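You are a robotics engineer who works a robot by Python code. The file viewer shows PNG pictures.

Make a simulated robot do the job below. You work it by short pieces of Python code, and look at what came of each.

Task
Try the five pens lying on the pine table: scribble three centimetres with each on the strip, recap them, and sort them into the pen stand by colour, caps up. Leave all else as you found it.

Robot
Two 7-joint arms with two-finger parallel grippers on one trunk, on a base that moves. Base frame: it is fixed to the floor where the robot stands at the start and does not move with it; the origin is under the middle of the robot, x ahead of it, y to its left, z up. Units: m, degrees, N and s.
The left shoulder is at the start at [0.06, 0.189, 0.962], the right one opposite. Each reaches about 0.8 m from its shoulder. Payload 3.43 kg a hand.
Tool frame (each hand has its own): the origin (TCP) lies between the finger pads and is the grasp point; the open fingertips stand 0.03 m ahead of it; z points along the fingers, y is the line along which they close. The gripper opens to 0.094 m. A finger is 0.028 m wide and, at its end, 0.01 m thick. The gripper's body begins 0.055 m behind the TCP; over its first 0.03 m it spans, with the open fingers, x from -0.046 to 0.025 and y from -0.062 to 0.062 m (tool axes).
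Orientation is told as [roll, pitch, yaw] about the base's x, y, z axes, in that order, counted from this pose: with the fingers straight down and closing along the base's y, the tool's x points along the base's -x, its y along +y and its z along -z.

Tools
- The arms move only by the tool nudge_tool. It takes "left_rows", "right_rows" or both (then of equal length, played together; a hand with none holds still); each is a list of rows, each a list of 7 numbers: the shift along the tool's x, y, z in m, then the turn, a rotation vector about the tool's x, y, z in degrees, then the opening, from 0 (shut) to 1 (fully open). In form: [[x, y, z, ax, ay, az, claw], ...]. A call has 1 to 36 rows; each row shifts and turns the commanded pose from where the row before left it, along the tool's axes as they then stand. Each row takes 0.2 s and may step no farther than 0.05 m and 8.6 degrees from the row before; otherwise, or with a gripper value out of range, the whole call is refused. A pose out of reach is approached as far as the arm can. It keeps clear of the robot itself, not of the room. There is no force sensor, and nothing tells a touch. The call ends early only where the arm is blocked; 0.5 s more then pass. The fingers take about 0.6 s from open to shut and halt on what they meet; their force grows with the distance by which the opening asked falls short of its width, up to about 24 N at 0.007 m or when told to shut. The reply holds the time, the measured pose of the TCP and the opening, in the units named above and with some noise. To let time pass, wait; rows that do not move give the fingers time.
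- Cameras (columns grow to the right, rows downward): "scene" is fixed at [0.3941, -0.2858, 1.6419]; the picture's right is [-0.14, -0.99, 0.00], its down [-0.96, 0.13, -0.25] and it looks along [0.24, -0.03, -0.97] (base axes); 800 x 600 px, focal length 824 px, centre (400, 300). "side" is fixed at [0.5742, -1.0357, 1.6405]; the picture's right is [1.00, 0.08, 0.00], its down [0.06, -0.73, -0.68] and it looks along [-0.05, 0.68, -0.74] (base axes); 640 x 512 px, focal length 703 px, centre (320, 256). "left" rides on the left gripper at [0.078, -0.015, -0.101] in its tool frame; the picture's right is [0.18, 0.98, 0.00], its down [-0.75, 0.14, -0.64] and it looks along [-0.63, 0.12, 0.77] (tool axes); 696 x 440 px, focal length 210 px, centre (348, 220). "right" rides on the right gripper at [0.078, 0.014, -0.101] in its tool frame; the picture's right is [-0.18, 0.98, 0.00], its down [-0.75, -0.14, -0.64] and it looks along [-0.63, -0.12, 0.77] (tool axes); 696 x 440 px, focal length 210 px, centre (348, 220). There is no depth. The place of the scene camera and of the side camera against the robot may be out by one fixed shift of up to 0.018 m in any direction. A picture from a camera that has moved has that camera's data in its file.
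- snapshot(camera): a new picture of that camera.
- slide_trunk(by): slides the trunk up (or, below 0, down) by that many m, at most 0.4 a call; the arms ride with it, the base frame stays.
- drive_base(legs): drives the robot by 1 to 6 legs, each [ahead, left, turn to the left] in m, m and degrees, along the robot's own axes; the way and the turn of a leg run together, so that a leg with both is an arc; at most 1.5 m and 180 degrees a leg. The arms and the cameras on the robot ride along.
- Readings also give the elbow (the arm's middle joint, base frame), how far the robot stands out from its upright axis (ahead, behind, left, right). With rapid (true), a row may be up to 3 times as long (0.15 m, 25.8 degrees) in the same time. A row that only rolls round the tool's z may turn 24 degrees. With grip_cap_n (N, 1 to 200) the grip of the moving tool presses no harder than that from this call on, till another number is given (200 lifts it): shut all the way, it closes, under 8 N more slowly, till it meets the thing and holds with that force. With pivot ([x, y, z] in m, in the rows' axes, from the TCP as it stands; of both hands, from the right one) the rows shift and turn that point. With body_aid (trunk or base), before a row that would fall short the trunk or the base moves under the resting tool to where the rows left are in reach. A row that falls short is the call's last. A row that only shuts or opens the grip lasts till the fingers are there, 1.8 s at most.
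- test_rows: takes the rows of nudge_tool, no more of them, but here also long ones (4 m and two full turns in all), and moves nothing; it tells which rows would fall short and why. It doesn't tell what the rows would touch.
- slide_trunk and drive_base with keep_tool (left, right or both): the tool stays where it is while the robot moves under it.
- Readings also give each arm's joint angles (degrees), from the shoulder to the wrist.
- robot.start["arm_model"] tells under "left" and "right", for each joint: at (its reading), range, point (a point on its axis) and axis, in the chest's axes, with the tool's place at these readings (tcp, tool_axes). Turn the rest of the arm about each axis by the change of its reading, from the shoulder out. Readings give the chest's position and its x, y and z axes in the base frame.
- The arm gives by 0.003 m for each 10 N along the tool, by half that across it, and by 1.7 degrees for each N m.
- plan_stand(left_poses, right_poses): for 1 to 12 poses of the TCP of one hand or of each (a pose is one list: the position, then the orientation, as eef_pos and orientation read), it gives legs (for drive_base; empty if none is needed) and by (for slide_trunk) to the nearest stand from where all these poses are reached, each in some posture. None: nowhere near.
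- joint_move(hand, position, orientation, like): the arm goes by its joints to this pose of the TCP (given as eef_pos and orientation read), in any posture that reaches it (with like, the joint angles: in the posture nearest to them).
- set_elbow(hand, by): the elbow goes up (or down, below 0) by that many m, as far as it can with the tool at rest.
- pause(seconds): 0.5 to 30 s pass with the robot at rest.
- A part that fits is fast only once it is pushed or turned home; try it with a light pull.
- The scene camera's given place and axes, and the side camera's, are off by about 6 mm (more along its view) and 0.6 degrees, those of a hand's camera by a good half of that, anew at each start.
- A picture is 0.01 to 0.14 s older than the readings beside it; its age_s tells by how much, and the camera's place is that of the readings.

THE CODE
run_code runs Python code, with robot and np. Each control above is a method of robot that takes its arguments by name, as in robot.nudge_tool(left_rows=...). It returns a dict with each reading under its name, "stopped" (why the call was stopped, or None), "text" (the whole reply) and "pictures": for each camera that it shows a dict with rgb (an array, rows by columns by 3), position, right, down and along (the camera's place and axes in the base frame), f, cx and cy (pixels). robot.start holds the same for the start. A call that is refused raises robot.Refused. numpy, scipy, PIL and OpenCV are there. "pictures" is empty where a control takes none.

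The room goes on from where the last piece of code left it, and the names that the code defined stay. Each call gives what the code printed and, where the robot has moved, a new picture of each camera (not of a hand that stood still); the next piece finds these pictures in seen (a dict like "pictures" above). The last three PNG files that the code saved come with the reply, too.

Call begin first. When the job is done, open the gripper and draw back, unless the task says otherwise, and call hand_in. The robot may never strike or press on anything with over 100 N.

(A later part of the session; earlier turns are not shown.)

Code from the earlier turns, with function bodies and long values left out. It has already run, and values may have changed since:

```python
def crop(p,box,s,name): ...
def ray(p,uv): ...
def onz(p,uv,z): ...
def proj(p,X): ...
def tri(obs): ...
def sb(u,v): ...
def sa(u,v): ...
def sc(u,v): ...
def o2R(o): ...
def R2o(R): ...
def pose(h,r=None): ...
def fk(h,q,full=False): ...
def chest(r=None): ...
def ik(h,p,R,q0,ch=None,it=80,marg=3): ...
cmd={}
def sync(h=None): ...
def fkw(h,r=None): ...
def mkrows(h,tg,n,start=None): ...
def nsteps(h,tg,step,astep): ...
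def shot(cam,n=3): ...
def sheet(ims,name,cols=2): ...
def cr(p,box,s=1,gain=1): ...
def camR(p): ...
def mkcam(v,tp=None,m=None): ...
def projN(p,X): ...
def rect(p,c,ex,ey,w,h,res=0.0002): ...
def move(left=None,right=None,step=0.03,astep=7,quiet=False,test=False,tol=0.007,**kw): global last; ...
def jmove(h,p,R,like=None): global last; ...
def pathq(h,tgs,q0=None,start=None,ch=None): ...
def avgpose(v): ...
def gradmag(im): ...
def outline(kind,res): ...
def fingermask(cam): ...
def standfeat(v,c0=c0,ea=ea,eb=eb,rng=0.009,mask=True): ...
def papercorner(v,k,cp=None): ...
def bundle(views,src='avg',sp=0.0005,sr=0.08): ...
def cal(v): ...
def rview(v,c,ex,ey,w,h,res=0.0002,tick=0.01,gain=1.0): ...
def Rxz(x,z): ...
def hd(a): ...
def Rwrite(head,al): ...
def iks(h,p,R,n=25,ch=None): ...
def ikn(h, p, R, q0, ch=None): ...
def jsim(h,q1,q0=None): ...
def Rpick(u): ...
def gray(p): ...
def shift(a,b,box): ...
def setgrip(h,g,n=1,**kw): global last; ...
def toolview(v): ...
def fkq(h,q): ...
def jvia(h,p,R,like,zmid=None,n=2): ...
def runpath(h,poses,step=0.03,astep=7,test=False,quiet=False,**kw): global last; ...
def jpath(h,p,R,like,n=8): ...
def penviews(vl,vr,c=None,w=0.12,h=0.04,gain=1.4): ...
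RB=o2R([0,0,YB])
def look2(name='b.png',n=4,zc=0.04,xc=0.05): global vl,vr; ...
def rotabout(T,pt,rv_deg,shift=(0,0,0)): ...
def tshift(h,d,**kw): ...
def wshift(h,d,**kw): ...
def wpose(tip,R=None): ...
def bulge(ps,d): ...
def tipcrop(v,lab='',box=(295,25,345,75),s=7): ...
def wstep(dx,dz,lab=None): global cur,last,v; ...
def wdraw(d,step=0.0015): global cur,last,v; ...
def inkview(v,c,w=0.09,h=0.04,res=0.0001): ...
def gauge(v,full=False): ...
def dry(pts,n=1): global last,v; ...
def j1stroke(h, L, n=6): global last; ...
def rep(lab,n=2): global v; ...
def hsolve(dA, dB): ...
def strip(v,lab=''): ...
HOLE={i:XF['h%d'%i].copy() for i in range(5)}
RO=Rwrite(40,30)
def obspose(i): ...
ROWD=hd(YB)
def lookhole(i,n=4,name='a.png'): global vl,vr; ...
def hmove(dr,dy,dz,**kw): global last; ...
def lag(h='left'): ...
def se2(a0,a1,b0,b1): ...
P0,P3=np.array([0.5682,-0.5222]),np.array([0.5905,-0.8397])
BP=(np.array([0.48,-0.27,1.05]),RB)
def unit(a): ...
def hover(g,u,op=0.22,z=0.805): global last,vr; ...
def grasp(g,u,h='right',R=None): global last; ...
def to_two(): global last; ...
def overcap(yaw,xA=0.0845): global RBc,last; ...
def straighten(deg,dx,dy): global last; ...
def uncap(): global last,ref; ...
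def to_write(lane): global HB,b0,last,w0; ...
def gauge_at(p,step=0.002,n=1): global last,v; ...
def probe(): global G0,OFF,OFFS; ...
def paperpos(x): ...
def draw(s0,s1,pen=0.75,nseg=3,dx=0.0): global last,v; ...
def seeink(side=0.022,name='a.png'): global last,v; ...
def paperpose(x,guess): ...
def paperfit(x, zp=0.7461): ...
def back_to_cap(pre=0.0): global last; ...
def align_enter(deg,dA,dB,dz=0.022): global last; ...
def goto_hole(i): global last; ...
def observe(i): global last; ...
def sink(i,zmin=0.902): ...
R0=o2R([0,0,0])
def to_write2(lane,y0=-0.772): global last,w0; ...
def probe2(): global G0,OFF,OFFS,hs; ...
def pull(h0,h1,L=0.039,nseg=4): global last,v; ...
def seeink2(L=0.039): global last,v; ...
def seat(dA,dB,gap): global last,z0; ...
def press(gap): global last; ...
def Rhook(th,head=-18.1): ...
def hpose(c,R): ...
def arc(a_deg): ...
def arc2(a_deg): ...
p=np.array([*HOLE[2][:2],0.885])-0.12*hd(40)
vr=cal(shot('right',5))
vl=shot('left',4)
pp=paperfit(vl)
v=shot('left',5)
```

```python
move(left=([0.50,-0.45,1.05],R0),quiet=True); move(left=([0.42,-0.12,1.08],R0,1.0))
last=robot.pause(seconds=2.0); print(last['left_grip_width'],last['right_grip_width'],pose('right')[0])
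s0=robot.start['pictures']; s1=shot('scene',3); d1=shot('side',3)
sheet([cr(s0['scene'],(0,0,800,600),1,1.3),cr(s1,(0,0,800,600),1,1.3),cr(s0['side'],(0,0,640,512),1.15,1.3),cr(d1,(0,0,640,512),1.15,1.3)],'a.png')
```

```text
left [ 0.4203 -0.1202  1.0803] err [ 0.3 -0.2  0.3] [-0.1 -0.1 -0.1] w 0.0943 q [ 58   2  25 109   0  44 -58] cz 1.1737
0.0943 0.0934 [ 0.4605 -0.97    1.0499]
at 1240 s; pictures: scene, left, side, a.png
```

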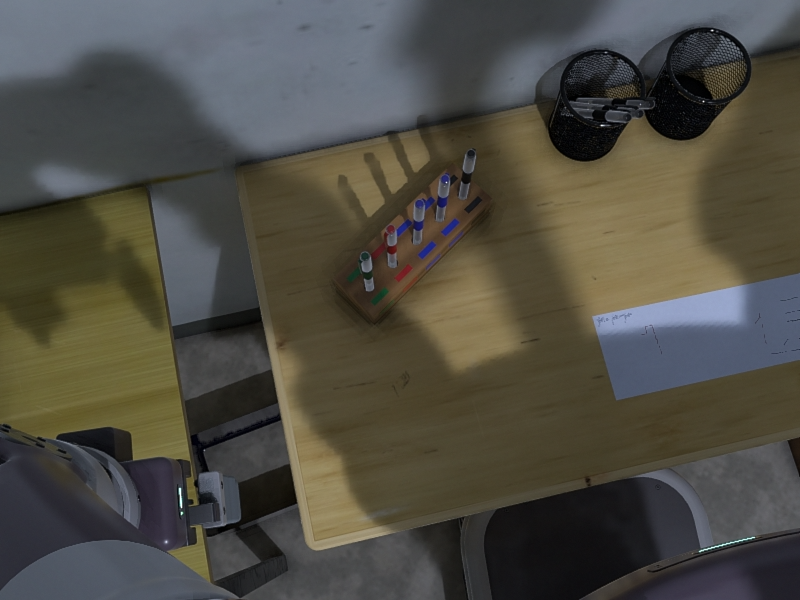

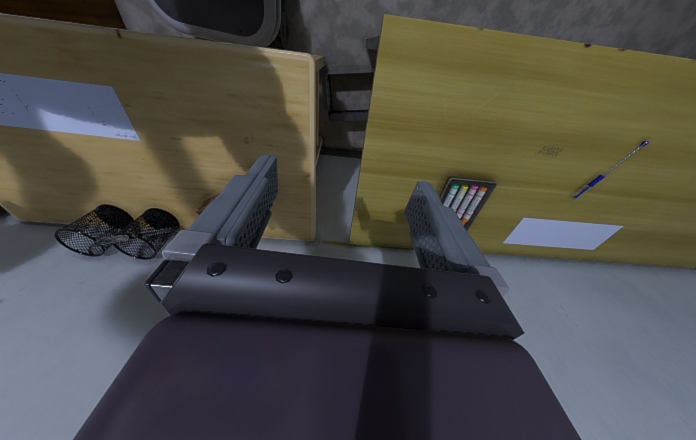

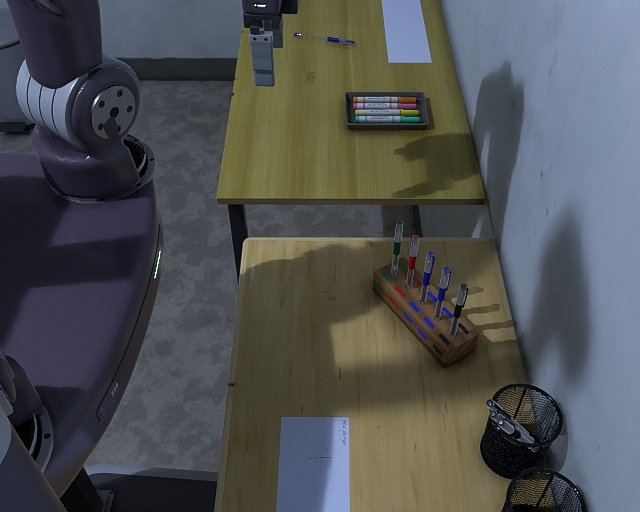

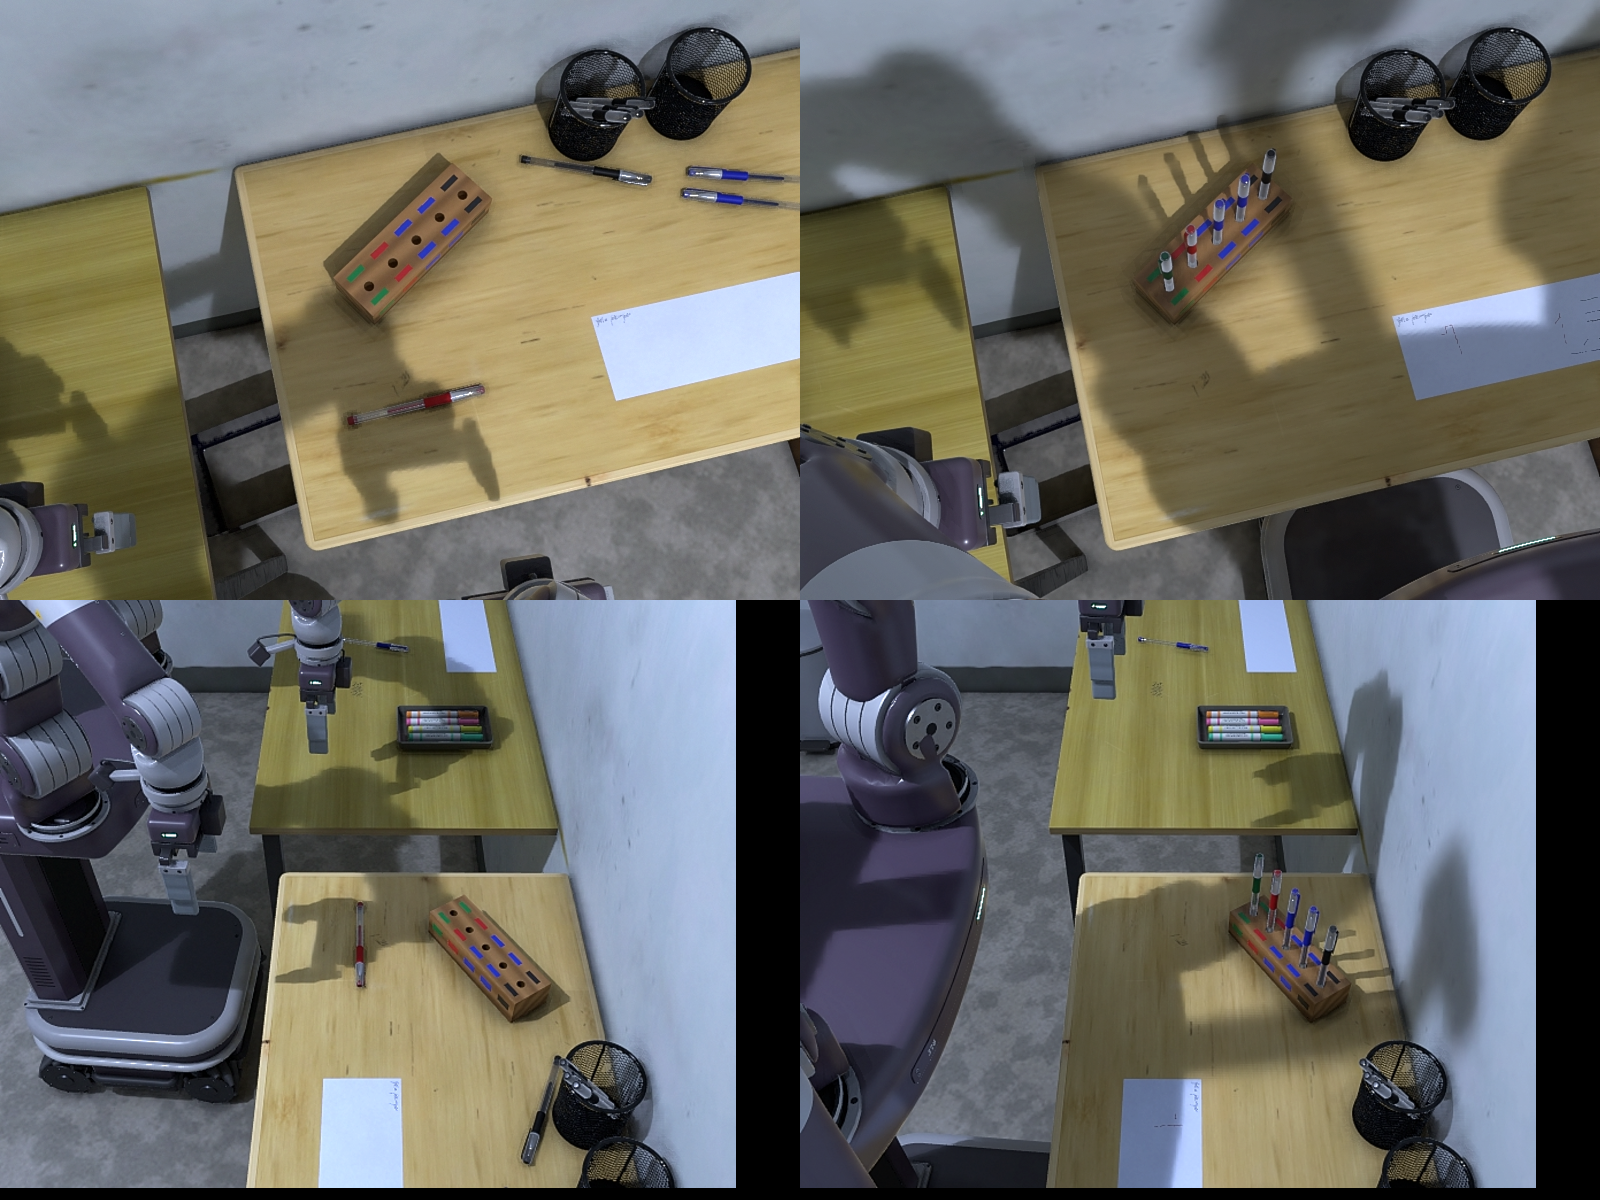

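Request:
hand_in()

```text
Handed in.
```

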